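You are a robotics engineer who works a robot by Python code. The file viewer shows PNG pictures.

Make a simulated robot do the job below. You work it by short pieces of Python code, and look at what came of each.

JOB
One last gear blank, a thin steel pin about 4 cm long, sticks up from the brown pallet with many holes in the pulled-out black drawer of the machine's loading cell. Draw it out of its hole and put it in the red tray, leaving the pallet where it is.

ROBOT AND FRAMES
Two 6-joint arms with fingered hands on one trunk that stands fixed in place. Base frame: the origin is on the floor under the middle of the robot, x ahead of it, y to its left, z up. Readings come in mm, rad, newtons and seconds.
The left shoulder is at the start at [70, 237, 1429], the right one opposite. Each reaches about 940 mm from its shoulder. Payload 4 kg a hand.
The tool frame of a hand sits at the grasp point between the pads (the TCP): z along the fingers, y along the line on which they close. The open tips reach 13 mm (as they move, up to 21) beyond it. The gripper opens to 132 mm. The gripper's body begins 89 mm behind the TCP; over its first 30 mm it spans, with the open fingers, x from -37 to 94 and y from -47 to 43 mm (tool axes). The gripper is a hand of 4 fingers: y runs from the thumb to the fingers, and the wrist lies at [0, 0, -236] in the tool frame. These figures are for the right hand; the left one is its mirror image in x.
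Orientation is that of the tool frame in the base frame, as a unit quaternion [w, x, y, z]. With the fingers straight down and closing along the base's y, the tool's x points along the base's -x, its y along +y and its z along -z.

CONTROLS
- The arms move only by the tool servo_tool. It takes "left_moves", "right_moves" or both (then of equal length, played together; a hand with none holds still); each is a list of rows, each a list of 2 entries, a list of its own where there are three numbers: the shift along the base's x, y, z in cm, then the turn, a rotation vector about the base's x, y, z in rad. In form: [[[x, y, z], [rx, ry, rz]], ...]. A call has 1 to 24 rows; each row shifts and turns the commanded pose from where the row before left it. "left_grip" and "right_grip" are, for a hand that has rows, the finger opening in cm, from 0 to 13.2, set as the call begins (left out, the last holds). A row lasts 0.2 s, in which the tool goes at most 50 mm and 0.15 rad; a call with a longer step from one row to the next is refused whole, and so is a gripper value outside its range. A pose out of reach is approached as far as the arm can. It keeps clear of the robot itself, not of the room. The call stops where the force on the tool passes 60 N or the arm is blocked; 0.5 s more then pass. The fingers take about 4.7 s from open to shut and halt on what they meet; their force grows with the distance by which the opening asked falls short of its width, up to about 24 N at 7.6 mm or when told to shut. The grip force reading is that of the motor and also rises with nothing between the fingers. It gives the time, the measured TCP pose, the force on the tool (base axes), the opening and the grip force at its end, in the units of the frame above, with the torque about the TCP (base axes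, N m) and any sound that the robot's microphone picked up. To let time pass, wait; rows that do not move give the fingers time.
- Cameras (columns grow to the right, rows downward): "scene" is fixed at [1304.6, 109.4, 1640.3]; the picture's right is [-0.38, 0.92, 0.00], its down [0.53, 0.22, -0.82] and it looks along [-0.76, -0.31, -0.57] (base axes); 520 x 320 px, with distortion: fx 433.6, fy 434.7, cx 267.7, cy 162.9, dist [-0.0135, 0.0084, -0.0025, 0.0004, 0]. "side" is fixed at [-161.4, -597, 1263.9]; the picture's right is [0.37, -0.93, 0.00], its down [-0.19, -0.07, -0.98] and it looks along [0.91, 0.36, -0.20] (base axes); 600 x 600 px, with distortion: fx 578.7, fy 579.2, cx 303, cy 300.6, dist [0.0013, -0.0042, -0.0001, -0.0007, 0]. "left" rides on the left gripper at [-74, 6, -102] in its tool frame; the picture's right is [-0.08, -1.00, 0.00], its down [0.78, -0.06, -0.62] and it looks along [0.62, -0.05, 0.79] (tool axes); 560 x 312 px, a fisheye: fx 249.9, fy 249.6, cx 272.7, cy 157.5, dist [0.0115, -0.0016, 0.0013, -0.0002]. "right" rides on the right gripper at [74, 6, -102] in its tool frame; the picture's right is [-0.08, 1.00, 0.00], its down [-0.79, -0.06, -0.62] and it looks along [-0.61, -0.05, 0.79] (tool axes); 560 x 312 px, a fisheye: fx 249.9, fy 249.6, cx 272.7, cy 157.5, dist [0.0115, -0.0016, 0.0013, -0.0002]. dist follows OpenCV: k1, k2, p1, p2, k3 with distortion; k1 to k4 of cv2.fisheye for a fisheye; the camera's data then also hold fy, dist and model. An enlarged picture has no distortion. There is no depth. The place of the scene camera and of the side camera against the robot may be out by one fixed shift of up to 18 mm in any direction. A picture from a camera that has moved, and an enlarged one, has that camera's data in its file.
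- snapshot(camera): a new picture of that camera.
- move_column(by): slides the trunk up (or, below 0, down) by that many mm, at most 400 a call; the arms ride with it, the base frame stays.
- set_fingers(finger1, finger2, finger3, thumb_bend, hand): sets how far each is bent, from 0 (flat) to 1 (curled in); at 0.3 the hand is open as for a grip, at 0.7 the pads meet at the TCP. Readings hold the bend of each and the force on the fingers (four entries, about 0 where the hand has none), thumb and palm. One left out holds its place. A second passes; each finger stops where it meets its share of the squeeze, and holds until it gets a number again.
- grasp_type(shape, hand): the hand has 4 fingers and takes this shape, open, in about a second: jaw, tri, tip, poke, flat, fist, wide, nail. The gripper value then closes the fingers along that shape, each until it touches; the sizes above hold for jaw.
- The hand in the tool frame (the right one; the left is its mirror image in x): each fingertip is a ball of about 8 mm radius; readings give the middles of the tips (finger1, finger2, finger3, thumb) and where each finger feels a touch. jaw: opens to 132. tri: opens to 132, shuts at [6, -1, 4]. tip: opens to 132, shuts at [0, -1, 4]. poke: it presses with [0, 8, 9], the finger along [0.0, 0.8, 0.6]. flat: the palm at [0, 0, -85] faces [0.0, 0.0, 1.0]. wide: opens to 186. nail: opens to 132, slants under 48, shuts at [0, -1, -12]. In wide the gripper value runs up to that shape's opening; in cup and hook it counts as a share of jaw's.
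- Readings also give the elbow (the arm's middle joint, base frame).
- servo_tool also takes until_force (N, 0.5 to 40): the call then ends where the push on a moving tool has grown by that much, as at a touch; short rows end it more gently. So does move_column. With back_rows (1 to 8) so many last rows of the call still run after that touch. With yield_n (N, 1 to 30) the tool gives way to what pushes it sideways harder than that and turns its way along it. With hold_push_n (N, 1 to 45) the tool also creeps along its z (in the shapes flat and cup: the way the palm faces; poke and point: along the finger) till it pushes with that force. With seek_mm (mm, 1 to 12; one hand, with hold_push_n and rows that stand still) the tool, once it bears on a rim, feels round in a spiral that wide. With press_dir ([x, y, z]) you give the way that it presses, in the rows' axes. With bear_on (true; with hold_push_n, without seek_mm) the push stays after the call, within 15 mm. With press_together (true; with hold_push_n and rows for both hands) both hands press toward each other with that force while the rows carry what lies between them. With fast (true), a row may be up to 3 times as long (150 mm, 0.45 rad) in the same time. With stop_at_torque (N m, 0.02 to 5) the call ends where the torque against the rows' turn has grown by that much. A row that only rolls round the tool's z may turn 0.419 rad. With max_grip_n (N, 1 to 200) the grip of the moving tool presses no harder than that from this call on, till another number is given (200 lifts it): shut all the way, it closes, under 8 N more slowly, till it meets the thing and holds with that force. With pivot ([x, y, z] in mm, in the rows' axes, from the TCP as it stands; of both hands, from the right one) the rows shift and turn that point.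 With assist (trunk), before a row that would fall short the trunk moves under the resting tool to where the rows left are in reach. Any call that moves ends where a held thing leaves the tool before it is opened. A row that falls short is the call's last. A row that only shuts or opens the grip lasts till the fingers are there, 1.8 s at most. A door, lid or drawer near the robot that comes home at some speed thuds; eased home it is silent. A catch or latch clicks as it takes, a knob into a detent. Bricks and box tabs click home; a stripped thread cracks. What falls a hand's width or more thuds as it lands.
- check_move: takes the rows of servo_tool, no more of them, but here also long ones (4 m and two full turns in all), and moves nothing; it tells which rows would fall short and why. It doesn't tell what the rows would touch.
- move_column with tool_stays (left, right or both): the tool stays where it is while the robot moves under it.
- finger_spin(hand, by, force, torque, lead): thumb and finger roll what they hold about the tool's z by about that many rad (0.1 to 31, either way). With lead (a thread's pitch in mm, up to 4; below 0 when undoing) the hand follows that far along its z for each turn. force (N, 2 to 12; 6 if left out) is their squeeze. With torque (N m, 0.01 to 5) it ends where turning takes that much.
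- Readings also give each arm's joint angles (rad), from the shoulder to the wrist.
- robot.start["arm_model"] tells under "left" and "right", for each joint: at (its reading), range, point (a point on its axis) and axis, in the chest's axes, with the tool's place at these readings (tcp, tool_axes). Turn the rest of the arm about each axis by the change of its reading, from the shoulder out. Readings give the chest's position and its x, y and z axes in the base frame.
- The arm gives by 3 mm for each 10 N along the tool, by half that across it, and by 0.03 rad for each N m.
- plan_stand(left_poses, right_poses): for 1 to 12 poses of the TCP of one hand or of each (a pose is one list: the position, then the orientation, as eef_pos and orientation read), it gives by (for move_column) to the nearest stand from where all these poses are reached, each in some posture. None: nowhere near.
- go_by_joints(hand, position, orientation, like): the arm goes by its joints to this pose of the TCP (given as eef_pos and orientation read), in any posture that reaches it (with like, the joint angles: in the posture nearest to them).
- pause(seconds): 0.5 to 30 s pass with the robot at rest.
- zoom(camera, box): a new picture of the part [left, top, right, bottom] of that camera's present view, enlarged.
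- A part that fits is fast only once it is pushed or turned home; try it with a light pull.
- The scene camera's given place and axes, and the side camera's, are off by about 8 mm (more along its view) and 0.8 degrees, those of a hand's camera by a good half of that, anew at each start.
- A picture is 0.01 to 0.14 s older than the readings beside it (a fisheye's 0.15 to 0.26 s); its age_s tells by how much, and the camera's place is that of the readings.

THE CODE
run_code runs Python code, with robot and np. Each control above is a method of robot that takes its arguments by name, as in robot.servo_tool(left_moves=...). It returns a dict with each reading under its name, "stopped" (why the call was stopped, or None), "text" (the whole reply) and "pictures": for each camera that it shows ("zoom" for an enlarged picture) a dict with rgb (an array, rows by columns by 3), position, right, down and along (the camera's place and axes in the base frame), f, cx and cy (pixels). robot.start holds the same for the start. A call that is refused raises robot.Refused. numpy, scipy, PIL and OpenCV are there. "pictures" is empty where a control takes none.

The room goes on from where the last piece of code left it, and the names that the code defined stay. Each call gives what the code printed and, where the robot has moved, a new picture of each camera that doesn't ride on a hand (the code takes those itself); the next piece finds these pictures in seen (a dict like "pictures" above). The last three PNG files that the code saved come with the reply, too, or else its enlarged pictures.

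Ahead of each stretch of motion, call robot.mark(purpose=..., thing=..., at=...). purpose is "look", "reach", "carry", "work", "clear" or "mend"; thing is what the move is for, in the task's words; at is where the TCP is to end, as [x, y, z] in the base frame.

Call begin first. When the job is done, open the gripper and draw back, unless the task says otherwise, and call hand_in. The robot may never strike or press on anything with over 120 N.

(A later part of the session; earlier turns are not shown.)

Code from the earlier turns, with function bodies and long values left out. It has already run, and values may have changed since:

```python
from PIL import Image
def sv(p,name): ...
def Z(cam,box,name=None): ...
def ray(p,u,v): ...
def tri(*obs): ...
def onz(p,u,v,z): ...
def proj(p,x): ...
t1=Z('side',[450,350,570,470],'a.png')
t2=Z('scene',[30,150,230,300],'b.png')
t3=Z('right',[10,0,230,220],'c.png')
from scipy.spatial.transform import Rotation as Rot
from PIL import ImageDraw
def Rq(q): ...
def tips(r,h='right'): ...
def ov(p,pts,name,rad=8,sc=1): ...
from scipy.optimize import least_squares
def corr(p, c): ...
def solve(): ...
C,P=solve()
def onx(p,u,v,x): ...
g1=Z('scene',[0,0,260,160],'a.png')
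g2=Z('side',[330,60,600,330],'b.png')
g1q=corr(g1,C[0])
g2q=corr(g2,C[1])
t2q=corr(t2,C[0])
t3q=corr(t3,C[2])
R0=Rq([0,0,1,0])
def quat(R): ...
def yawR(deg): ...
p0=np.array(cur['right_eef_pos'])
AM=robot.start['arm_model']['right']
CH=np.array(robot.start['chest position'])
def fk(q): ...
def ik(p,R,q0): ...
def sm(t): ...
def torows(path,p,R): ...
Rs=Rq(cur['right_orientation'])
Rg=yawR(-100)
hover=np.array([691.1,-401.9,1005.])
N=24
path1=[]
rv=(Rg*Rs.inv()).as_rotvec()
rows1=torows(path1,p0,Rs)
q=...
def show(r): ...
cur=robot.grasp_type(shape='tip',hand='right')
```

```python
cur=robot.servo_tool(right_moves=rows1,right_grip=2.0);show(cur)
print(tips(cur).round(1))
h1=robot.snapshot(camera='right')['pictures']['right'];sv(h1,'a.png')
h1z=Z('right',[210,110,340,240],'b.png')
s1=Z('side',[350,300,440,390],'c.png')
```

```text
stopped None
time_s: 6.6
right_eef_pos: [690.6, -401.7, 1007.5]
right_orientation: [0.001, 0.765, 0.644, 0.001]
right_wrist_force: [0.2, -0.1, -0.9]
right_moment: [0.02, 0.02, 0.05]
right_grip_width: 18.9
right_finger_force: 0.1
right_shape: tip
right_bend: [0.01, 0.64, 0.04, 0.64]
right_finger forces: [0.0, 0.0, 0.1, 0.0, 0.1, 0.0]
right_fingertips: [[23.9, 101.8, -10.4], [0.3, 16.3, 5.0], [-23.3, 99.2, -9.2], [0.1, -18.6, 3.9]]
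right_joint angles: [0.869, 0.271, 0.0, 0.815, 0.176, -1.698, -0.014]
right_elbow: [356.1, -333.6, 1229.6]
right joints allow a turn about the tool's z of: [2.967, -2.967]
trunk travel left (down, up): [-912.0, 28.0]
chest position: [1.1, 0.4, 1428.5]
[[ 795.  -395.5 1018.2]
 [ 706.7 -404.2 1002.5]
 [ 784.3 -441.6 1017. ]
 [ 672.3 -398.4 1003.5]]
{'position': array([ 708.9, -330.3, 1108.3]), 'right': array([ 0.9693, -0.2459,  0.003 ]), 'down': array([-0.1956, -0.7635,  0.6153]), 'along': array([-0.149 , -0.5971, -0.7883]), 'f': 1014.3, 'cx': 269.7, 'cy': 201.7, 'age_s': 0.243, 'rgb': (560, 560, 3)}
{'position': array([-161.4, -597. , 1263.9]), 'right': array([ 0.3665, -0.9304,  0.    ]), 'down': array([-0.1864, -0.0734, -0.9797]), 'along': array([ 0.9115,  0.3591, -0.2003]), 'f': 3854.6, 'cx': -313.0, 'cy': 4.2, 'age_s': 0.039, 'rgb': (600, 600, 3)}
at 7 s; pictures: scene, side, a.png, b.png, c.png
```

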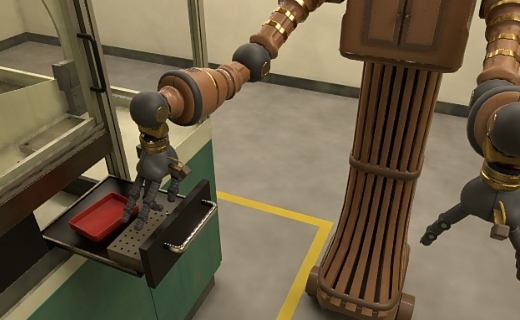

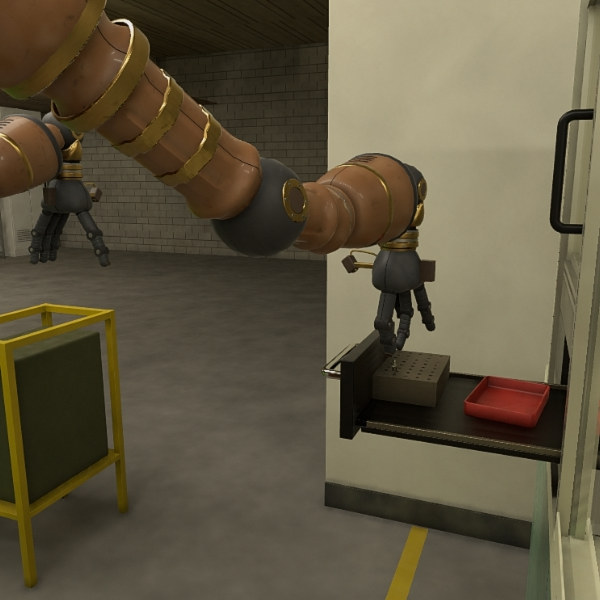

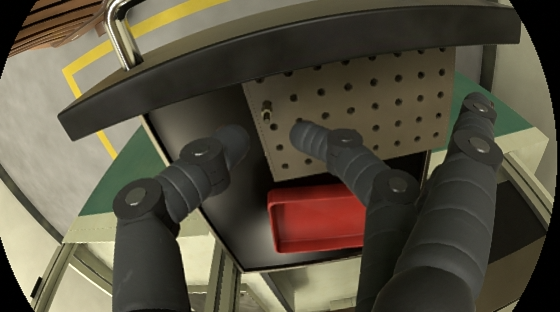

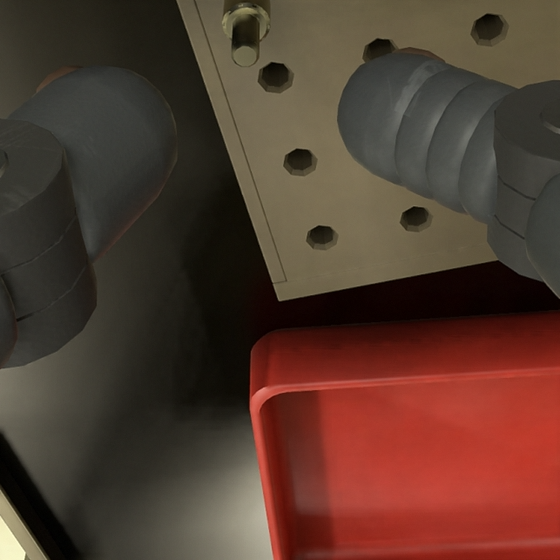

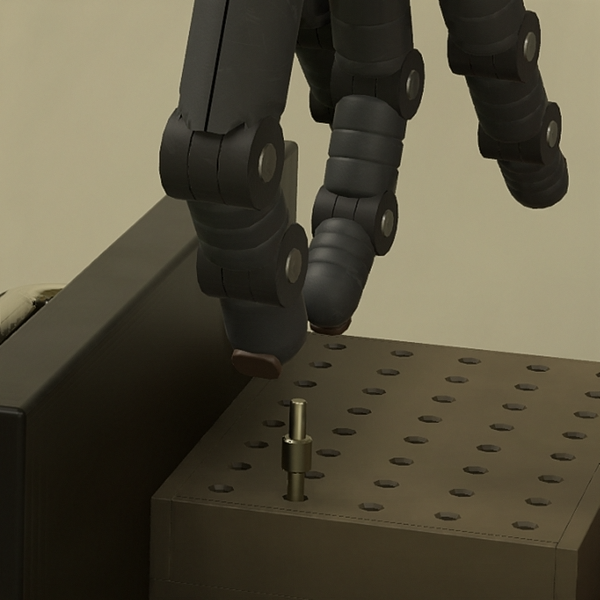

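```python
T1=tips(cur)
s2=Z('side',[370,330,420,380]); h2=Z('right',[210,85,330,165]); e2=Z('scene',[135,185,205,228])
def ov2(p,items,name,sc=1):
    im=Image.fromarray(np.asarray(p['rgb']).astype(np.uint8))
    im=im.point(lambda v:int(255*(v/255)**0.65)).resize((im.width*sc,im.height*sc),Image.LANCZOS);d=ImageDraw.Draw(im)
    for x,rad in items:
        u,v=(proj(p,x)+0.5)*sc-0.5;rr=sc*rad*p['f']/((np.array(x)-p['position'])@p['along'])
        d.ellipse([u-rr,v-rr,u+rr,v+rr],outline=(0,255,255))
        print(np.round(x,1),proj(p,x).round(1),round(rr/sc,1))
    im.save(name)
it=[(T1[1],7.6),(T1[3],9),(P['pin top'],2),(P['h1'],2.5),(P['h2'],2.5),(P['h3'],2.5)]
ov2(corr(s2,C[1]),it,'a.png');ov2(corr(h2,C[2]),it,'b.png',2);ov2(corr(e2,C[0]),it,'c.png',2)
```

```text
{'position': array([-161.4, -597. , 1263.9]), 'right': array([ 0.3665, -0.9304,  0.    ]), 'down': array([-0.1864, -0.0734, -0.9797]), 'along': array([ 0.9115,  0.3591, -0.2003]), 'f': 6938.3, 'cx': -803.3, 'cy': -351.9, 'age_s': 0.039, 'rgb': (600, 600, 3)}
{'position': array([ 708.9, -330.3, 1108.3]), 'right': array([ 0.9693, -0.2459,  0.003 ]), 'down': array([-0.1956, -0.7635,  0.6153]), 'along': array([-0.149 , -0.5971, -0.7883]), 'f': 1111.9, 'cx': 292.8, 'cy': 432.3, 'age_s': 0.243, 'rgb': (560, 560, 3)}
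{'position': array([1304.6,  109.4, 1640.3]), 'right': array([-0.382 ,  0.9242,  0.    ]), 'down': array([ 0.5261,  0.2175, -0.8221]), 'along': array([-0.7598, -0.314 , -0.5693]), 'f': 3205.3, 'cx': 983.6, 'cy': -162.4, 'age_s': 0.032, 'rgb': (321, 520, 3)}
[ 706.7 -404.2 1002.5] [345.4 161. ] 57.6
[ 672.3 -398.4 1003.5] [241.6 217.2] 70.5
[ 691.1 -401.8  979.2] [295.8 362.4] 15.3
[ 691.2 -455.9  955.3] [706.1 586.2] 19.5
[ 691.2 -437.9  955.2] [565.6 570.1] 19.3
[ 691.  -420.1  955.2] [428.5 554. ] 19.2
[ 706.7 -404.2 1002.5] [396.8 353.2] 69.3
[ 672.3 -398.4 1003.5] [ 81.  377.3] 81.4
[ 691.1 -401.8  979.2] [258.9 261.2] 15.7
[ 691.2 -455.9  955.3] [343.4 463.6] 14.5
[ 691.2 -437.9  955.2] [320.2 379.9] 15.3
[ 691.  -420.1  955.2] [293.3 287.7] 16.2
[ 706.7 -404.2 1002.5] [191. 156.] 24.5
[ 672.3 -398.4 1003.5] [268.6  93.2] 28.4
[ 691.1 -401.8  979.2] [236.1 184.6] 6.3
[ 691.2 -455.9  955.3] [105.7 197.6] 7.6
[ 691.2 -437.9  955.2] [151.9 212.2] 7.7
[ 691.  -420.1  955.2] [198.3 226.2] 7.7
at 7 s; pictures: a.png, b.png, c.png
```

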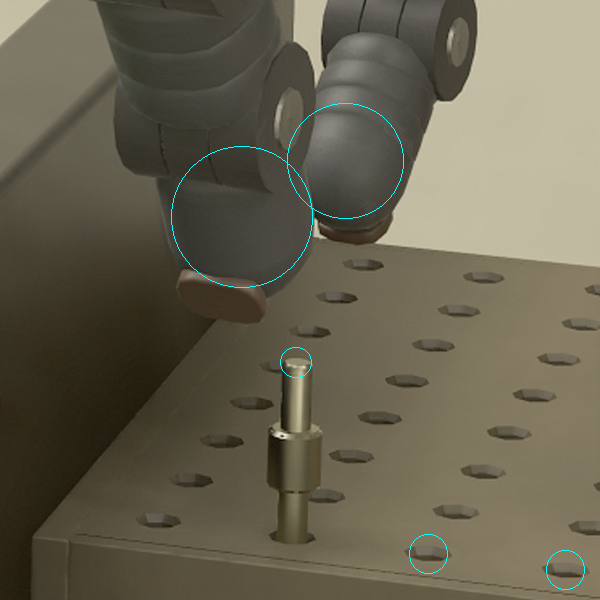

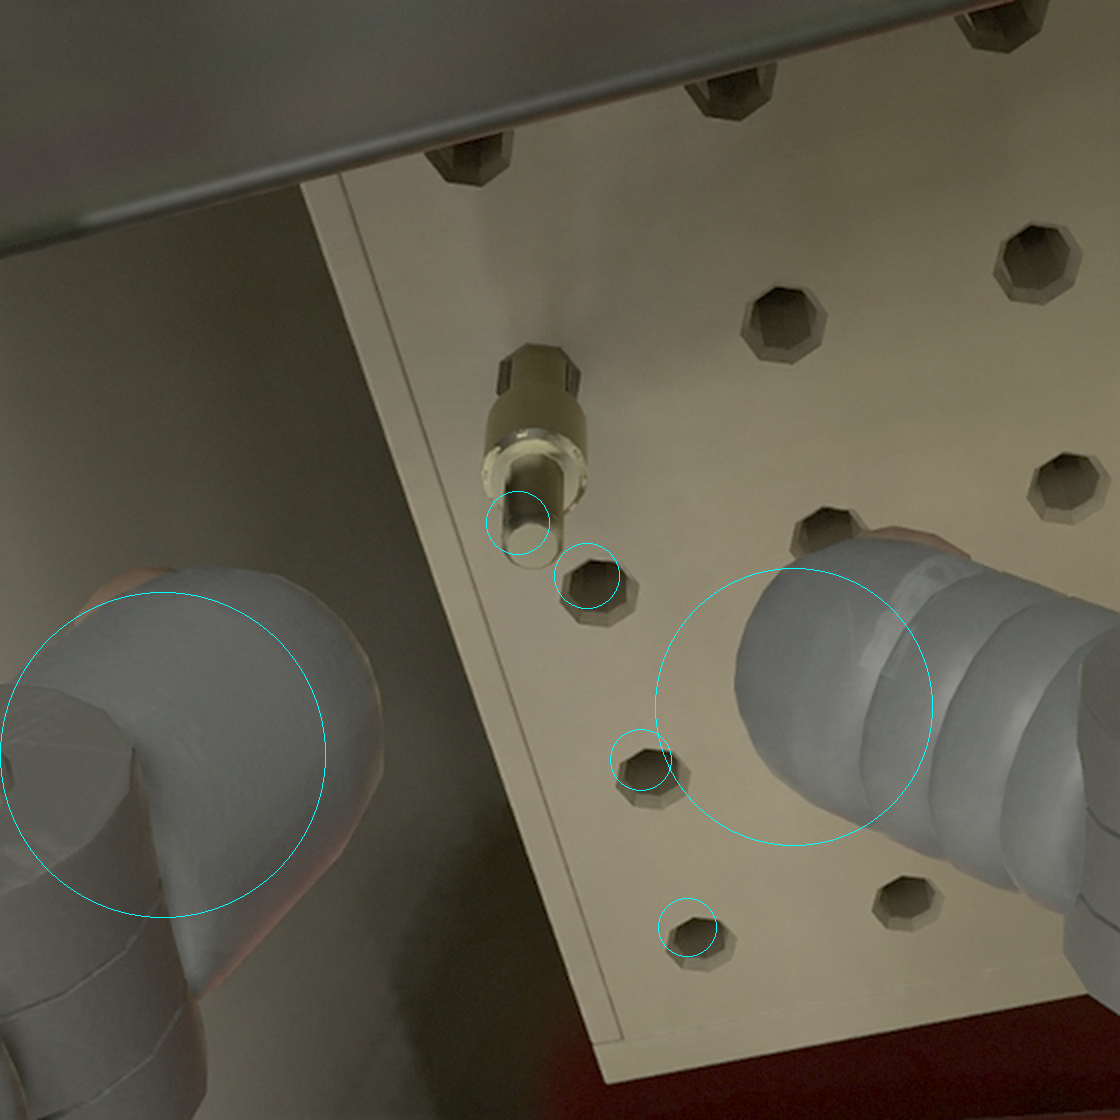

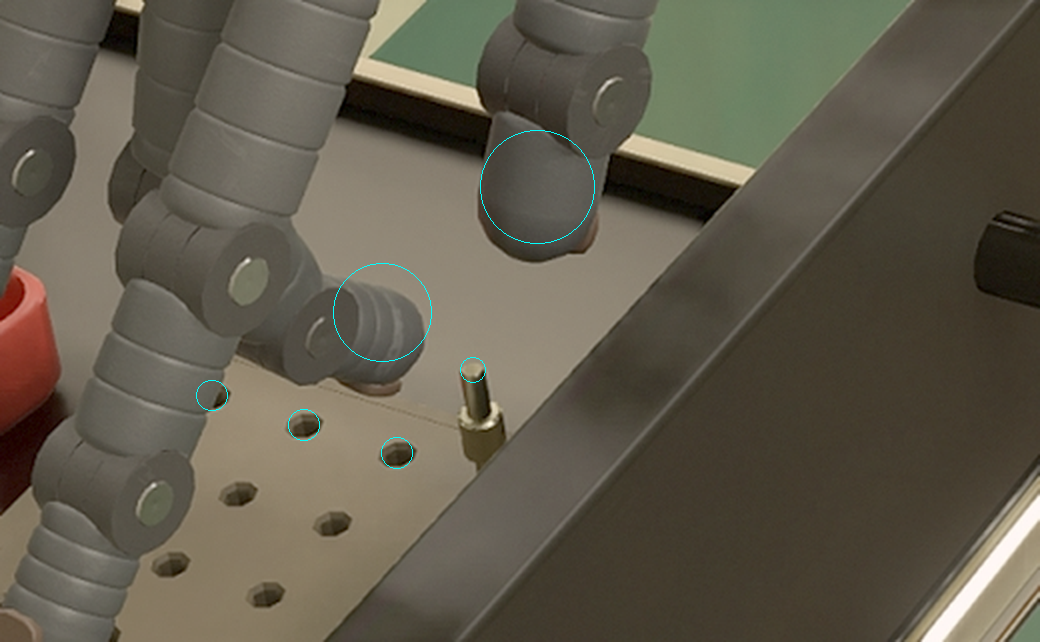

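```python
gx,gy,gz=691.15,-402.0,955.2
hp=[((0,1),(598,592)),((0,2),(652,778)),((0,3),(700,944)),((1,0),(783,325)),((2,0),(1037,263)),((2,1),(1068,488)),((1,3),(907,903))]
obs=[(np.array([gx+18*i,gy-18*j,gz]),(np.array(uv)+.5)/2-.5) for (i,j),uv in hp]+[(P['pal NR'],np.array([607,1083])/2)]
def f(c):
    q=corr(h2,c);return np.r_[np.concatenate([proj(q,X)-uv for X,uv in obs]),(c-C[2])/np.array([3,3,3,.004,.004,.004])]
s_=least_squares(f,C[2]);CHn=s_.x;print(CHn.round(4),s_.fun.round(1))
h2q=corr(h2,CHn);s2q=corr(s2,C[1]);e2q=corr(e2,C[0])
pt=tri((h2q,266,271),(s2q,297,362),(e2q,236,184.5));print('pin',pt)
th=tri((h2q,106,369),(s2q,237,228),(e2q,269,101));print('thumb',th,T1[3])
fi=tri((h2q,438,340),(s2q,341,171),(e2q,187,167));print('finger',fi,T1[1])
u=(fi[0]-th[0]);u/=np.linalg.norm(u);mid=((th[0]+9.5*u)+(fi[0]-7.9*u))/2;print(u,mid,'pin-mid',pt[0]-mid)
```

```text
[ 3.9758  0.7319  6.5355  0.0119 -0.0027 -0.0027] [ 0.1  0.1 -0.1  0.2 -0.3  0.1  0.2 -0.8  0.4  0.3  0.2  0.5 -0.4  0.6
 -0.3 -1.2 -0.1 -0.3  0.2  0.7 -0.9  1.9]
pin (array([ 691.2, -401.9,  979.2]), [0.1, 0.1, 0.1])
thumb (array([ 674.3, -397.4, 1001.7]), [0.4, 0.2, 0.4]) [ 672.30044722 -398.43119525 1003.54762306]
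finger (array([ 710.4, -403.2, 1000.6]), [0.4, 0.6, 0.6]) [ 706.72651678 -404.18467603 1002.5460277 ]
[ 0.9868915  -0.15855874 -0.03007149] [ 693.1395132  -400.426847   1001.12594281] pin-mid [ -1.9395132   -1.473153   -21.92594281]
at 7 s; pictures: none, as the robot has not moved
```

```python
def lin(d,N,hx=None):
    d=np.array(d,float);rows=[]
    for i in range(N):
        a_=sm((i+1)/N)-sm(i/N);h=a_ if hx is None else sm((i+1)/hx)-sm(i/hx)
        rows.append([[float(d[0]*h/10),float(d[1]*h/10),float(d[2]*a_/10)],[0,0,0]])
    return rows
robot.mark(purpose='reach',thing='gear blank (steel pin)',at=[689,-403,974])
cur=robot.servo_tool(right_moves=lin([-1.8,-1.4,-32.5],8,4),until_force=4);show(cur)
T2=tips(cur);print(T2.round(1))
s3=Z('side',[370,340,420,390]); h3=Z('right',[210,85,330,185]); e3=Z('scene',[135,190,205,233])
it=[(T2[1],7.9),(T2[3],9.5),(P['pin top'],2),(P['h1'],2.5),(P['h2'],2.5),(P['h3'],2.5)]
ov2(corr(s3,C[1]),it,'a.png');ov2(corr(h3,CHn),it,'b.png',2);ov2(corr(e3,C[0]),it,'c.png',2)
```

```text
stopped None
time_s: 8.7
right_eef_pos: [687.7, -402.0, 973.5]
right_orientation: [0.001, 0.765, 0.644, 0.001]
right_wrist_force: [-0.1, 1.1, 0.8]
right_moment: [-0.02, -0.02, -0.01]
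right_grip_width: 18.9
right_finger_force: 0.0
right_shape: tip
right_bend: [0.01, 0.64, 0.04, 0.64]
right_finger forces: [0.1, 0.1, 0.0, 0.0, 0.0, 0.1]
right_fingertips: [[23.9, 101.8, -10.4], [0.3, 16.3, 5.0], [-23.3, 99.2, -9.2], [0.1, -18.6, 3.9]]
right_joint angles: [0.853, 0.267, 0.0, 0.744, 0.176, -1.613, -0.024]
right_elbow: [351.2, -329.9, 1226.8]
right joints allow a turn about the tool's z of: [2.967, -2.967]
trunk travel left (down, up): [-912.0, 28.0]
chest position: [1.0, 0.4, 1428.5]
[[ 792.1 -395.8  984.2]
 [ 703.8 -404.5  968.5]
 [ 781.4 -441.9  983. ]
 [ 669.4 -398.7  969.5]]
{'position': array([-161.4, -597. , 1263.9]), 'right': array([ 0.3665, -0.9304,  0.    ]), 'down': array([-0.1864, -0.0734, -0.9797]), 'along': array([ 0.9115,  0.3591, -0.2003]), 'f': 6938.3, 'cx': -803.3, 'cy': -471.9, 'age_s': 0.043, 'rgb': (600, 600, 3)}
{'position': array([ 707.3, -331.4, 1074.5]), 'right': array([ 0.9693, -0.2459,  0.0038]), 'down': array([-0.1964, -0.7646,  0.6139]), 'along': array([-0.148 , -0.5958, -0.7894]), 'f': 1111.9, 'cx': 292.8, 'cy': 386.7, 'age_s': 0.247, 'rgb': (560, 560, 3)}
{'position': array([1304.6,  109.4, 1640.3]), 'right': array([-0.382 ,  0.9242,  0.    ]), 'down': array([ 0.5261,  0.2175, -0.8221]), 'along': array([-0.7598, -0.314 , -0.5693]), 'f': 3205.3, 'cx': 983.6, 'cy': -199.4, 'age_s': 0.036, 'rgb': (321, 520, 3)}
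[ 703.8 -404.5  968.5] [335.1 294.6] 59.6
[ 669.4 -398.7  969.5] [231.5 358.9] 74.1
[ 691.1 -401.8  979.2] [295.8 242.4] 15.3
[ 691.2 -455.9  955.3] [706.1 466.2] 19.5
[ 691.2 -437.9  955.2] [565.6 450.1] 19.3
[ 691.  -420.1  955.2] [428.5 434. ] 19.2
[ 703.8 -404.5  968.5] [389.8 315.7] 72.5
[ 669.4 -398.7  969.5] [ 72.4 342.6] 86.5
[ 691.1 -401.8  979.2] [268.6 378.2] 19.7
[ 691.2 -455.9  955.3] [367.2 566.2] 17.0
[ 691.2 -437.9  955.2] [340.3 477.1] 18.1
[ 691.  -420.1  955.2] [308.4 376.9] 19.5
[ 703.8 -404.5  968.5] [210.5 195.4] 25.0
[ 669.4 -398.7  969.5] [286.1 132.1] 29.3
[ 691.1 -401.8  979.2] [236.1 147.6] 6.3
[ 691.2 -455.9  955.3] [105.7 160.6] 7.6
[ 691.2 -437.9  955.2] [151.9 175.2] 7.7
[ 691.  -420.1  955.2] [198.3 189.2] 7.7
at 9 s; pictures: scene, side, a.png, b.png, c.png
```

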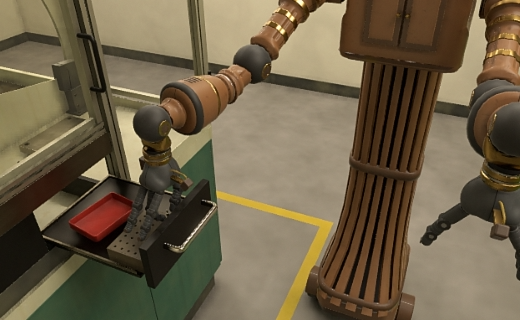

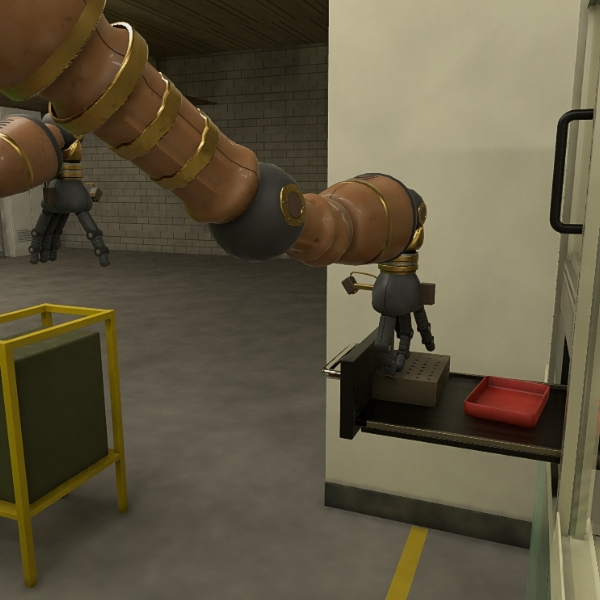

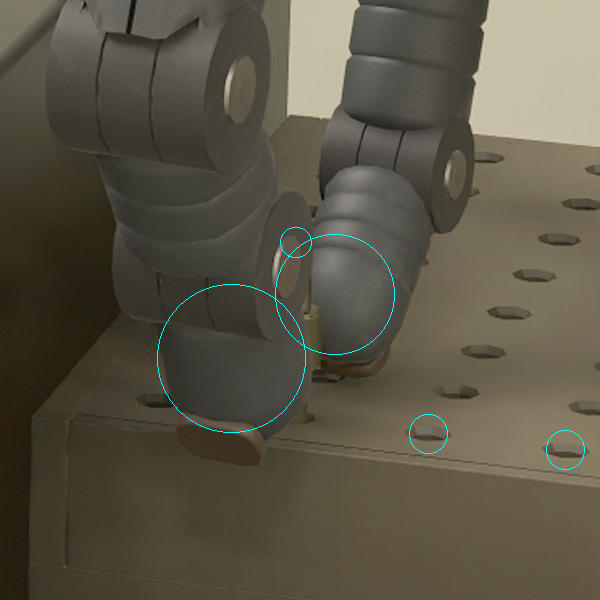

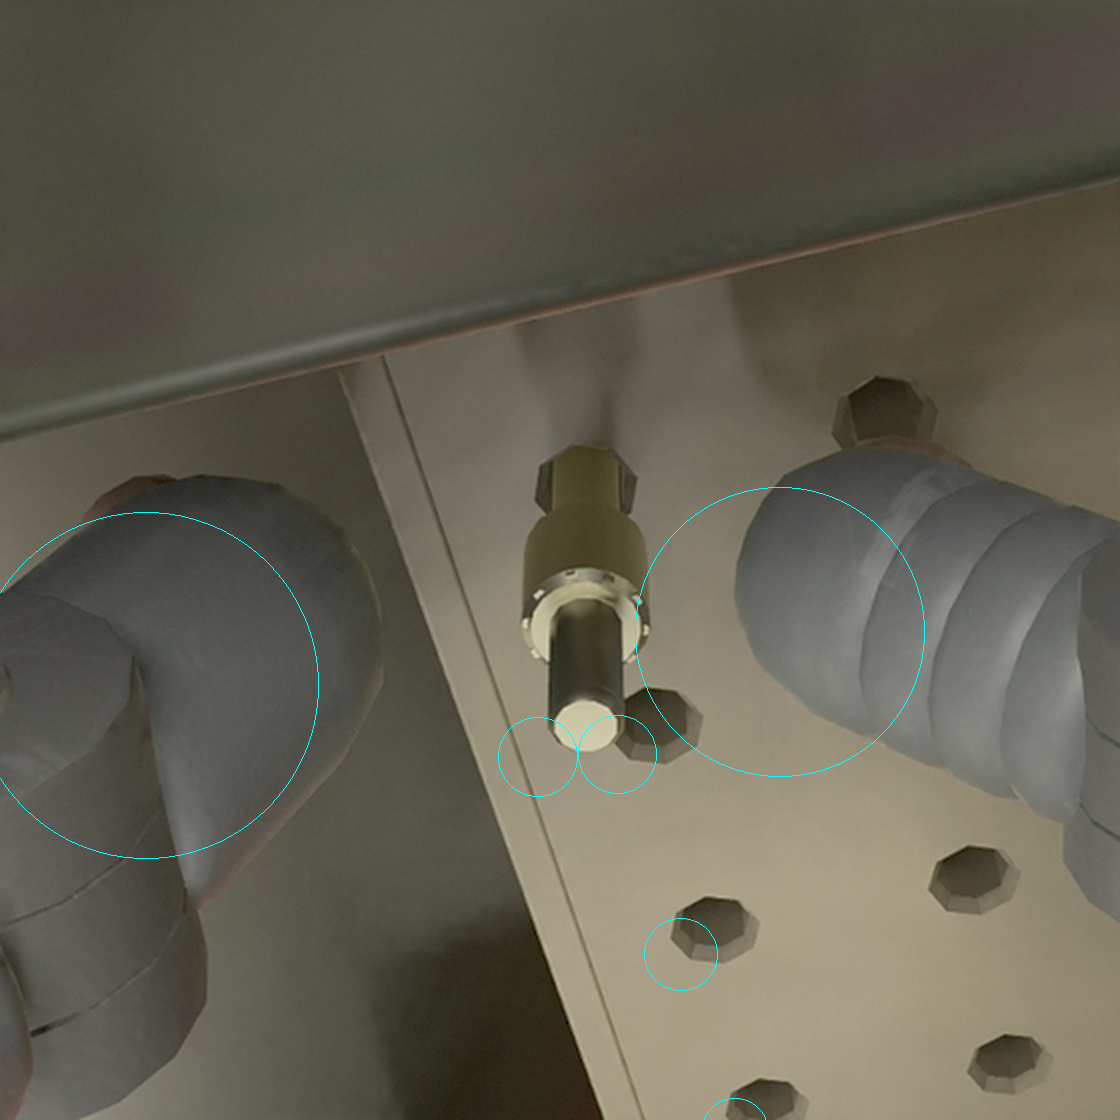

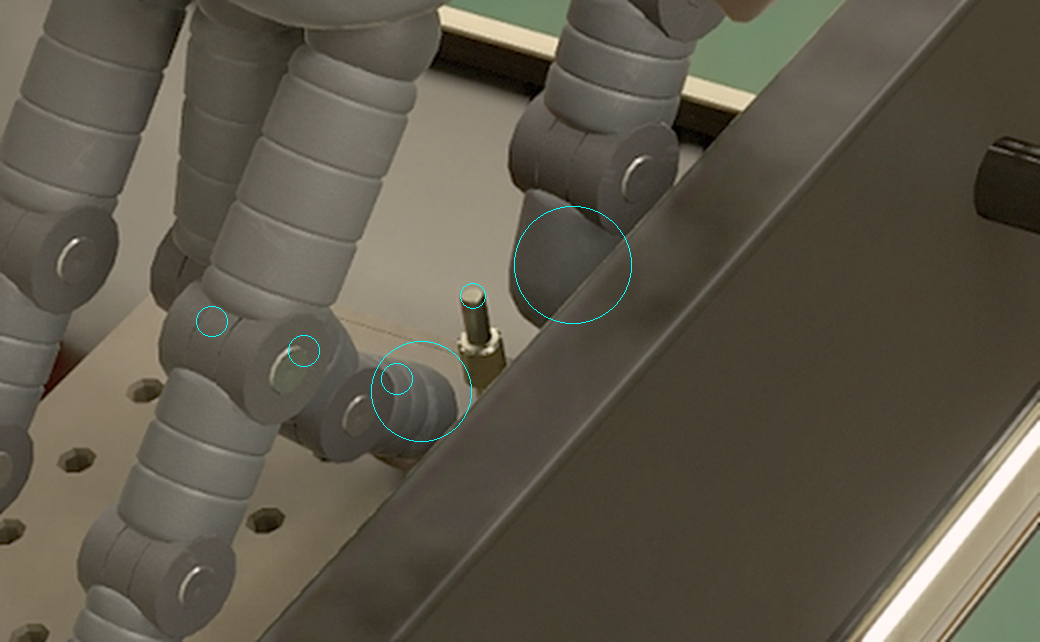

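```python
def pnp(pic,hp,extra=()):
    obs=[(np.array([gx+18*i,gy-18*j,gz]),(np.array(uv)+.5)/2-.5) for (i,j),uv in hp]+[(X,(np.array(uv)+.5)/2-.5) for X,uv in extra]
    def f(c):
        q=corr(pic,c);return np.r_[np.concatenate([proj(q,X)-uv for X,uv in obs]),(c-CHn)/np.array([3,3,3,.003,.003,.003])]
    s_=least_squares(f,CHn);print(s_.x.round(4),s_.fun.round(1));return corr(pic,s_.x)
h3q=pnp(h3,[((0,0),(586,484)),((0,1),(657,726)),((0,2),(715,930)),((1,0),(885,414)),((1,2),(974,880)),((1,3),(1009,1064))],[(P['pin top'],(586,724))])
s3q=corr(s3,C[1])
th=tri((h3q,106,322.5),(s3q,237,371));fi=tri((h3q,438,293.5),(s3q,344,305));print(th,fi)
u=(fi[0]-th[0]);u/=np.linalg.norm(u);mid=((th[0]+9.5*u)+(fi[0]-7.9*u))/2;print(u,mid,'pin-mid',pt[0]-mid)
print('cam moved',h3q['position']-h2q['position'])
```

```text
[ 1.3177  2.3042  7.3217  0.0101 -0.0002 -0.0007] [-0.2  0.6 -1.1 -1.1 -0.3 -0.3  0.9  2.   0.7 -0.2  0.9  0.3 -0.8 -1.3
 -0.9  0.5  0.3 -0.6  0.8  0.7]
(array([ 670.4, -399.4,  967.8]), [0.2, 0.2]) (array([ 706.5, -405.4,  966.6]), [0.4, 0.4])
[ 0.98593775 -0.16386777 -0.03277355] [ 689.2387502  -402.53109422  967.17378116] pin-mid [ 1.9612498   0.63109422 12.02621884]
cam moved [ -4.59563851  -2.10924094 -33.47050305]
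at 9 s; pictures: none, as the robot has not moved
```

```python
Zr=[[0,0,0],[0,0,0]]
cur=robot.servo_tool(right_moves=[[[0.14,0.04,0],[0,0,0]]]+[Zr]*3,right_grip=0,max_grip_n=7);show(cur)
s4=Z('side',[370,340,420,390]); h4=Z('right',[210,85,330,185]); e4=Z('scene',[135,190,205,233])
ov2(s4,[],'a.png');ov2(h4,[],'b.png',2);ov2(e4,[],'c.png',2)
```

```text
stopped None
time_s: 10.0
right_eef_pos: [689.7, -403.7, 972.2]
right_orientation: [0.001, 0.765, 0.644, 0.002]
right_wrist_force: [0.3, 0.1, -0.3]
right_mean force: [0.0, -0.08, 0.26]
right_moment: [-0.02, -0.02, -0.01]
right_grip_width: 1.7
right_finger_force: 7.1
right_shape: tip
right_bend: [0.05, 0.7, 0.08, 0.69]
right_finger forces: [0.0, 6.5, 0.1, 0.0, 6.5, 0.1]
right_fingertips: [[22.9, 97.7, -7.5], [-0.2, 8.3, 4.5], [-23.1, 94.3, -4.9], [-0.4, -10.3, 4.3]]
right_touch: [-, [-0.3, 2.7, 4.5], -, [-0.1, -3.6, 4.3]]
right_joint angles: [0.867, 0.265, 0.0, 0.721, 0.171, -1.602, -0.026]
right_elbow: [353.5, -328.7, 1229.6]
right joints allow a turn about the tool's z of: [2.967, -2.967]
trunk travel left (down, up): [-912.0, 28.0]
chest position: [1.3, 0.4, 1428.5]
{'position': array([-161.4, -597. , 1263.9]), 'right': array([ 0.3665, -0.9304,  0.    ]), 'down': array([-0.1864, -0.0734, -0.9797]), 'along': array([ 0.9115,  0.3591, -0.2003]), 'f': 6938.3, 'cx': -803.3, 'cy': -471.9, 'age_s': 0.038, 'rgb': (600, 600, 3)}
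{'position': array([ 709.1, -333.1, 1073.5]), 'right': array([ 0.9693, -0.2458,  0.0028]), 'down': array([-0.1954, -0.7635,  0.6156]), 'along': array([-0.1492, -0.5972, -0.7881]), 'f': 1111.9, 'cx': 292.8, 'cy': 386.7, 'age_s': 0.243, 'rgb': (560, 560, 3)}
{'position': array([1304.6,  109.4, 1640.3]), 'right': array([-0.382 ,  0.9242,  0.    ]), 'down': array([ 0.5261,  0.2175, -0.8221]), 'along': array([-0.7598, -0.314 , -0.5693]), 'f': 3205.3, 'cx': 983.6, 'cy': -199.4, 'age_s': 0.031, 'rgb': (321, 520, 3)}
at 10 s; pictures: scene, side, a.png, b.png, c.png
```

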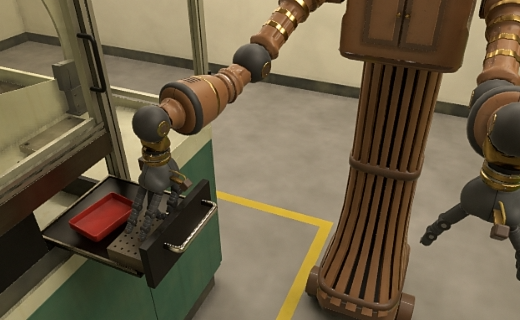

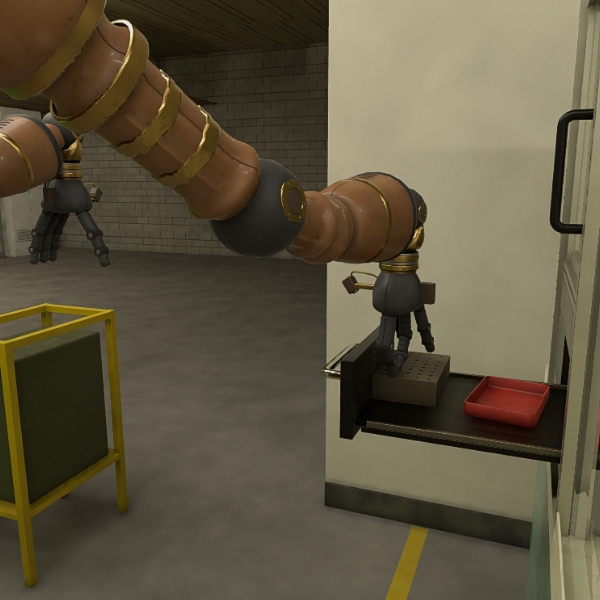

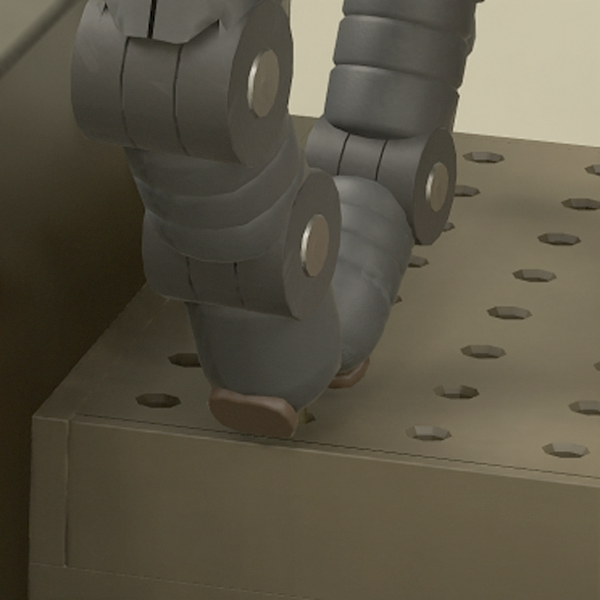

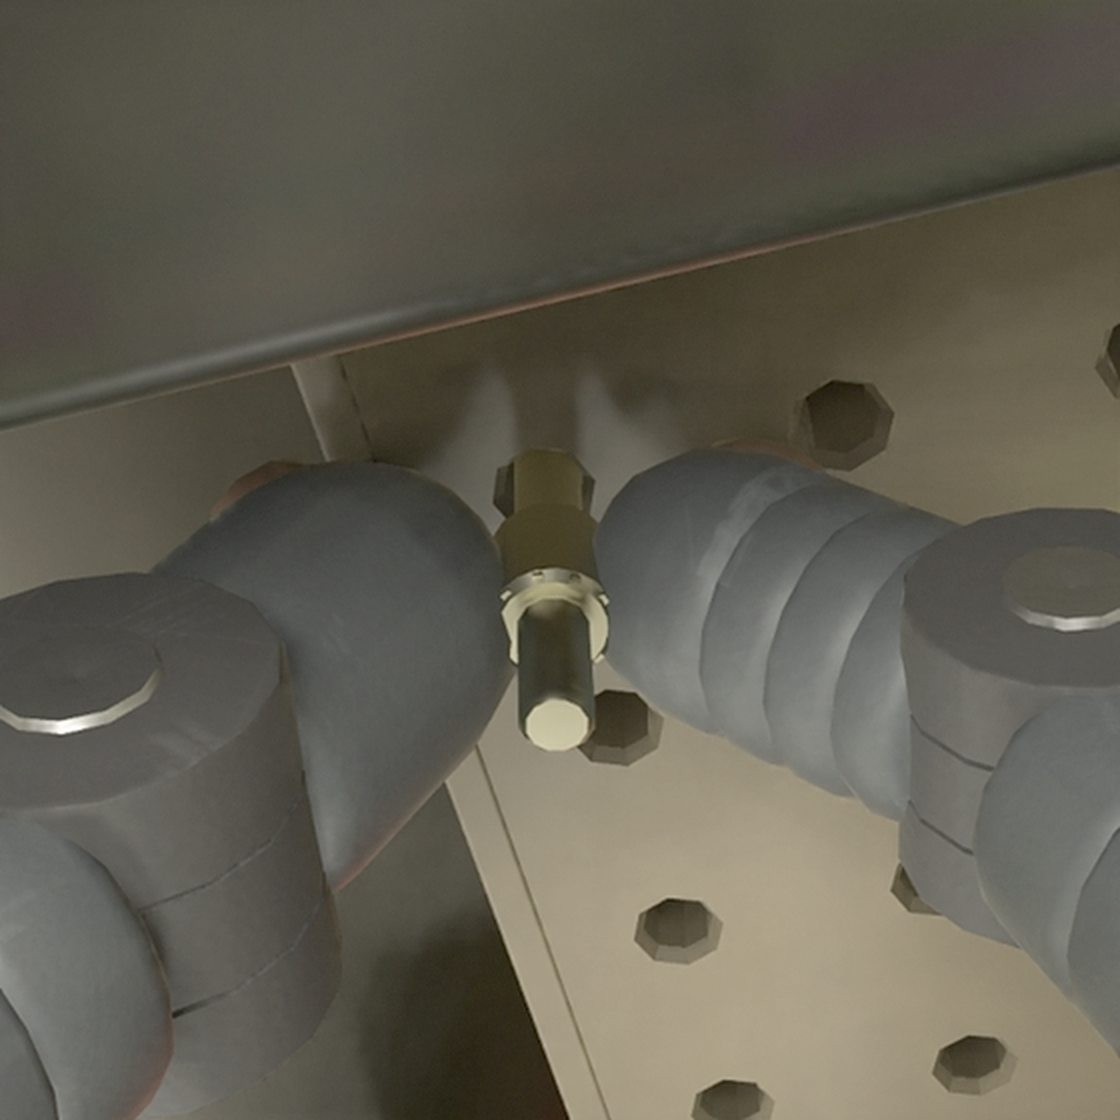

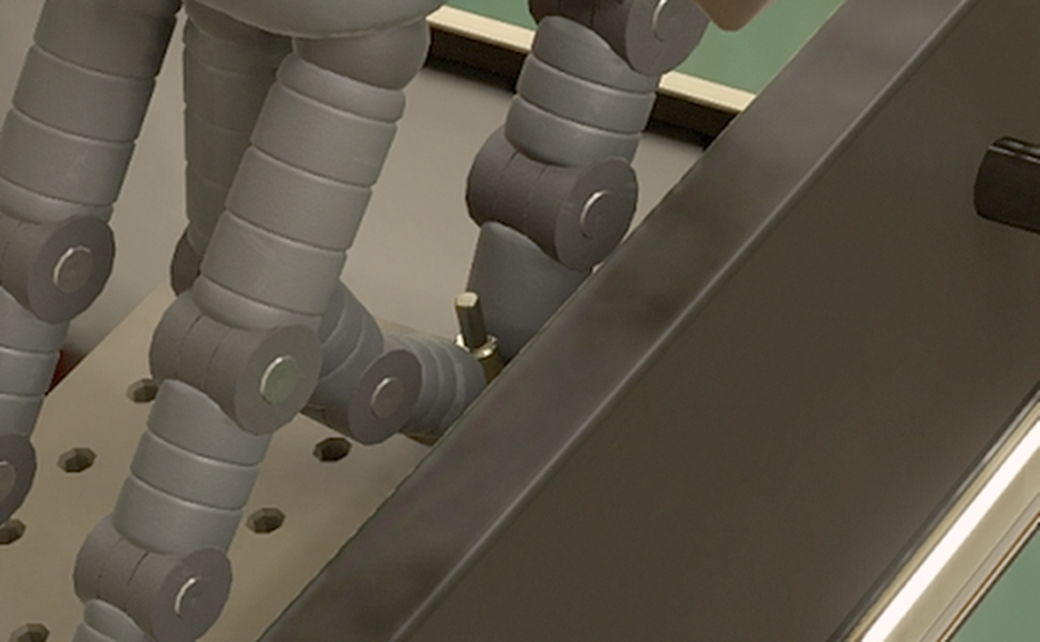

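```python
pg=np.array(cur['right_eef_pos'])
robot.mark(purpose='work',thing='gear blank (steel pin)',at=[690,-404,1012])
cur=robot.servo_tool(right_moves=[[[0,0,d],[0,0,0]] for d in (.15,.3,.4,.4,.4,.45,.5,.5,.5,.4)],until_force=4);show(cur)
s5=Z('side',[365,325,425,385]); h5=Z('right',[210,85,330,185]); e5=Z('scene',[135,185,205,228])
ov2(corr(s5,C[1]),it[3:],'a.png');ov2(h5,[],'b.png',1);ov2(corr(e5,C[0]),it[3:],'c.png',2)
```

```text
stopped None
time_s: 12.3
right_eef_pos: [688.6, -401.9, 1014.3]
right_orientation: [0.001, 0.765, 0.644, 0.002]
right_wrist_force: [0.2, -0.7, -0.3]
right_moment: [0.03, 0.0, -0.02]
right_grip_width: 0.1
right_finger_force: 7.1
right_shape: tip
right_bend: [0.18, 0.69, 0.27, 0.7]
right_finger forces: [0.1, 7.2, 0.0, 0.1, 7.4, 0.0]
right_fingertips: [[23.1, 84.4, 2.3], [0.3, 8.9, 6.0], [-23.5, 77.1, 3.4], [-0.4, -10.3, 4.3]]
right_touch: [-, [-0.1, 3.6, 4.8], -, [0.0, -3.3, 3.9]]
right_joint angles: [0.862, 0.276, 0.0, 0.846, 0.182, -1.721, -0.012]
right_elbow: [349.5, -331.8, 1225.6]
right joints allow a turn about the tool's z of: [2.967, -2.967]
trunk travel left (down, up): [-912.0, 28.0]
chest position: [1.1, 0.5, 1428.5]
{'position': array([-161.4, -597. , 1263.9]), 'right': array([ 0.3665, -0.9304,  0.    ]), 'down': array([-0.1864, -0.0734, -0.9797]), 'along': array([ 0.9115,  0.3591, -0.2003]), 'f': 5781.9, 'cx': -619.5, 'cy': -243.2, 'age_s': 0.026, 'rgb': (600, 600, 3)}
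{'position': array([ 707.1, -332.6, 1115.9]), 'right': array([ 0.9691, -0.2464,  0.0045]), 'down': array([-0.1969, -0.7634,  0.6151]), 'along': array([-0.1481, -0.597 , -0.7884]), 'f': 1111.9, 'cx': 292.8, 'cy': 386.7, 'age_s': 0.23, 'rgb': (560, 560, 3)}
{'position': array([1304.6,  109.4, 1640.3]), 'right': array([-0.382 ,  0.9242,  0.    ]), 'down': array([ 0.5261,  0.2175, -0.8221]), 'along': array([-0.7598, -0.314 , -0.5693]), 'f': 3205.3, 'cx': 983.6, 'cy': -162.4, 'age_s': 0.052, 'rgb': (321, 520, 3)}
[ 691.2 -455.9  955.3] [638.3 538.6] 16.2
[ 691.2 -437.9  955.2] [521.2 525.1] 16.1
[ 691.  -420.1  955.2] [407.  511.7] 16.0
[ 691.2 -455.9  955.3] [105.7 197.6] 7.6
[ 691.2 -437.9  955.2] [151.9 212.2] 7.7
[ 691.  -420.1  955.2] [198.3 226.2] 7.7
at 12 s; pictures: scene, side, a.png, b.png, c.png
```

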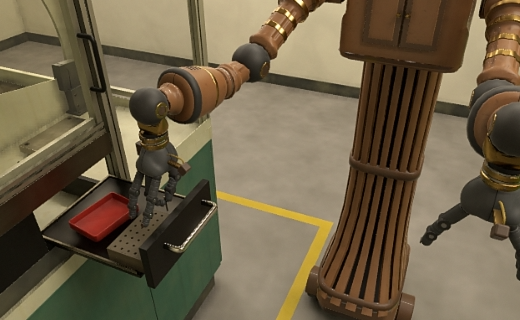

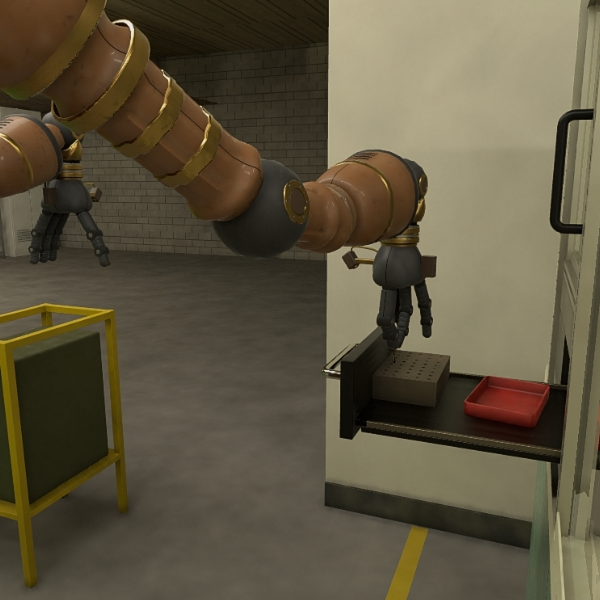

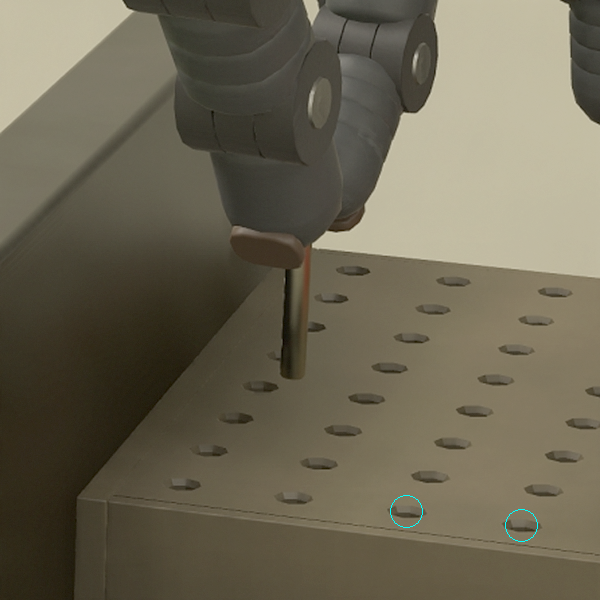

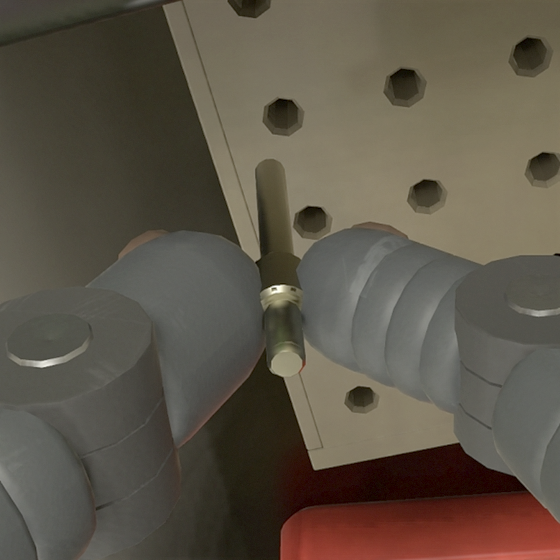

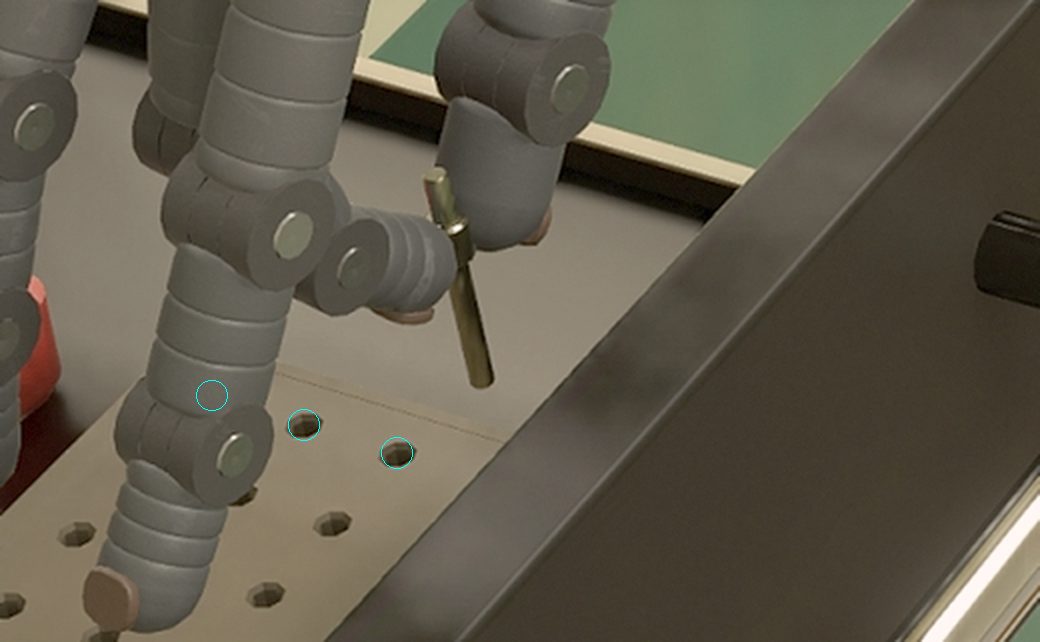

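```python
now=robot.snapshot(camera='right');show(now)
h5q=pnp(h5,[((0,0),(566,233)),((0,1),(625,441)),((1,0),(809,174)),((1,1),(853,391)),((2,0),(1059,113)),((2,1),(1087,339)),((0,3),(723,799))])
s5q=corr(s5,C[1]);e5q=corr(e5,C[0])
pb=tri((h5q,270,173),(s5q,292,375),(e5q,241,190));ptp=tri((h5q,287,361),(e5q,217.5,88));print(pb,ptp,np.linalg.norm(pb[0]-ptp[0]))
pc=np.array(cur['right_eef_pos']);Rc=Rq(cur['right_orientation'])
bt=Rc.inv().apply(pb[0]-pc);tt=Rc.inv().apply(ptp[0]-pc);print(bt,tt)
lean=np.array([-.42,-.30,0]);goal=np.array([720,-573,930.])
N=16;path2=[]
for i in range(1,N+1):
    h=sm(i/14);v=sm((i-7)/9)
    e=np.r_[pb[0][:2]+(goal-pb[0])[:2]*h,pb[0][2]+(goal-pb[0])[2]*v]
    RR=Rot.from_rotvec(lean*sm(i/14))*Rc
    path2.append((e-RR.apply(bt),RR))
rows2=torows(path2,pc,Rc)
q=np.array(cur['right_joint angles'])
for pp,RR in path2:
    q,c_=ik(pp,RR,q);print(pp.round(0),q.round(2),round(c_,1),'end',(pp+RR.apply(bt)).round(0),'cam',(pp+RR.apply([94,6,-89])).round(0),'wr',fk(q)[2][5].round(0))
print(robot.check_move(right_moves=rows2+[[[0,0,-1.6],[0,0,0]]])['text'])
```

```text
stopped None
taken
[ 2.9718 -0.9558  8.3464  0.0131 -0.0033 -0.002 ] [ 0.3 -0.5 -0.1  1.1 -0.2 -0.2 -0.1  0.4 -0.   0.1  0.5 -0.1 -0.4 -1.
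 -0.3 -0.6  0.6  0.4 -0.2  0.2]
(array([ 689.8, -401.2,  975.8]), [0.5, 0.3, 0.3]) (array([ 692.6, -400.6, 1019.7]), [0.6, 0.6]) 43.99329494366168
[ 0.82611609  0.90498457 38.50556499] [ 1.97250107  3.74192403 -5.38119356]
[ 689. -404. 1014.] [ 0.86  0.28 -0.    0.86  0.18 -1.72 -0.01] 0.0 end [ 690. -404.  976.] cam [ 710. -312. 1103.] wr [ 687. -403. 1251.]
[ 690. -411. 1014.] [ 0.85  0.28  0.    0.87  0.17 -1.71 -0.02] 0.0 end [ 691. -411.  976.] cam [ 710. -317. 1102.] wr [ 685. -405. 1250.]
[ 691. -420. 1014.] [ 0.84  0.29  0.    0.88  0.16 -1.69 -0.02] 0.0 end [ 693. -421.  976.] cam [ 709. -324. 1099.] wr [ 681. -409. 1250.]
[ 692. -433. 1014.] [ 0.82  0.3  -0.    0.9   0.14 -1.67 -0.03] 0.0 end [ 696. -435.  976.] cam [ 709. -334. 1096.] wr [ 677. -413. 1249.]
[ 694. -447. 1014.] [ 0.81  0.31  0.    0.92  0.12 -1.64 -0.03] 0.0 end [ 699. -451.  976.] cam [ 708. -345. 1093.] wr [ 673. -419. 1247.]
[ 696. -463. 1013.] [ 0.79  0.33  0.    0.94  0.1  -1.6  -0.04] 0.0 end [ 702. -469.  976.] cam [ 708. -358. 1088.] wr [ 667. -425. 1245.]
[ 698. -480. 1013.] [ 0.77  0.34 -0.    0.96  0.07 -1.56 -0.04] 0.0 end [ 705. -487.  976.] cam [ 708. -371. 1083.] wr [ 662. -431. 1241.]
[ 700. -496. 1011.] [ 0.76  0.36  0.    0.96  0.05 -1.51 -0.04] 0.0 end [ 708. -505.  974.] cam [ 707. -385. 1077.] wr [ 657. -438. 1236.]
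[ 702. -512. 1006.] [ 0.74  0.37 -0.    0.96  0.03 -1.45 -0.04] 0.0 end [ 711. -523.  970.] cam [ 707. -398. 1067.] wr [ 652. -444. 1226.]
[ 704. -527.  999.] [ 0.72  0.38  0.    0.95  0.01 -1.39 -0.04] 0.0 end [ 714. -539.  964.] cam [ 708. -411. 1056.] wr [ 648. -450. 1215.]
[ 705. -540.  991.] [ 0.71  0.38 -0.    0.93 -0.02 -1.33 -0.03] 0.0 end [ 716. -553.  957.] cam [ 708. -421. 1044.] wr [ 644. -455. 1203.]
[ 707. -550.  983.] [ 0.71  0.39 -0.    0.9  -0.03 -1.27 -0.03] 0.0 end [ 718. -563.  949.] cam [ 708. -430. 1033.] wr [ 641. -460. 1192.]
[ 707. -556.  975.] [ 0.7   0.39  0.    0.88 -0.05 -1.23 -0.02] 0.0 end [ 720. -570.  942.] cam [ 708. -435. 1023.] wr [ 640. -463. 1182.]
[ 708. -558.  969.] [ 0.7   0.38  0.    0.85 -0.06 -1.2  -0.02] 0.0 end [ 720. -573.  936.] cam [ 708. -437. 1016.] wr [ 639. -464. 1175.]
[ 708. -558.  965.] [ 0.71  0.38  0.    0.84 -0.06 -1.19 -0.02] 0.0 end [ 720. -573.  932.] cam [ 708. -437. 1012.] wr [ 639. -464. 1170.]
[ 708. -558.  963.] [ 0.71  0.38 -0.    0.84 -0.06 -1.19 -0.02] 0.0 end [ 720. -573.  930.] cam [ 708. -437. 1010.] wr [ 639. -464. 1169.]
every row is in reach
right fingertips at the last pose, as now bent (base frame): [[793.0, -547.0, 967.0], [719.0, -562.0, 945.0], [777.0, -589.0, 979.0], [700.0, -559.0, 940.0]]
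at 12 s; pictures: scene, side
```

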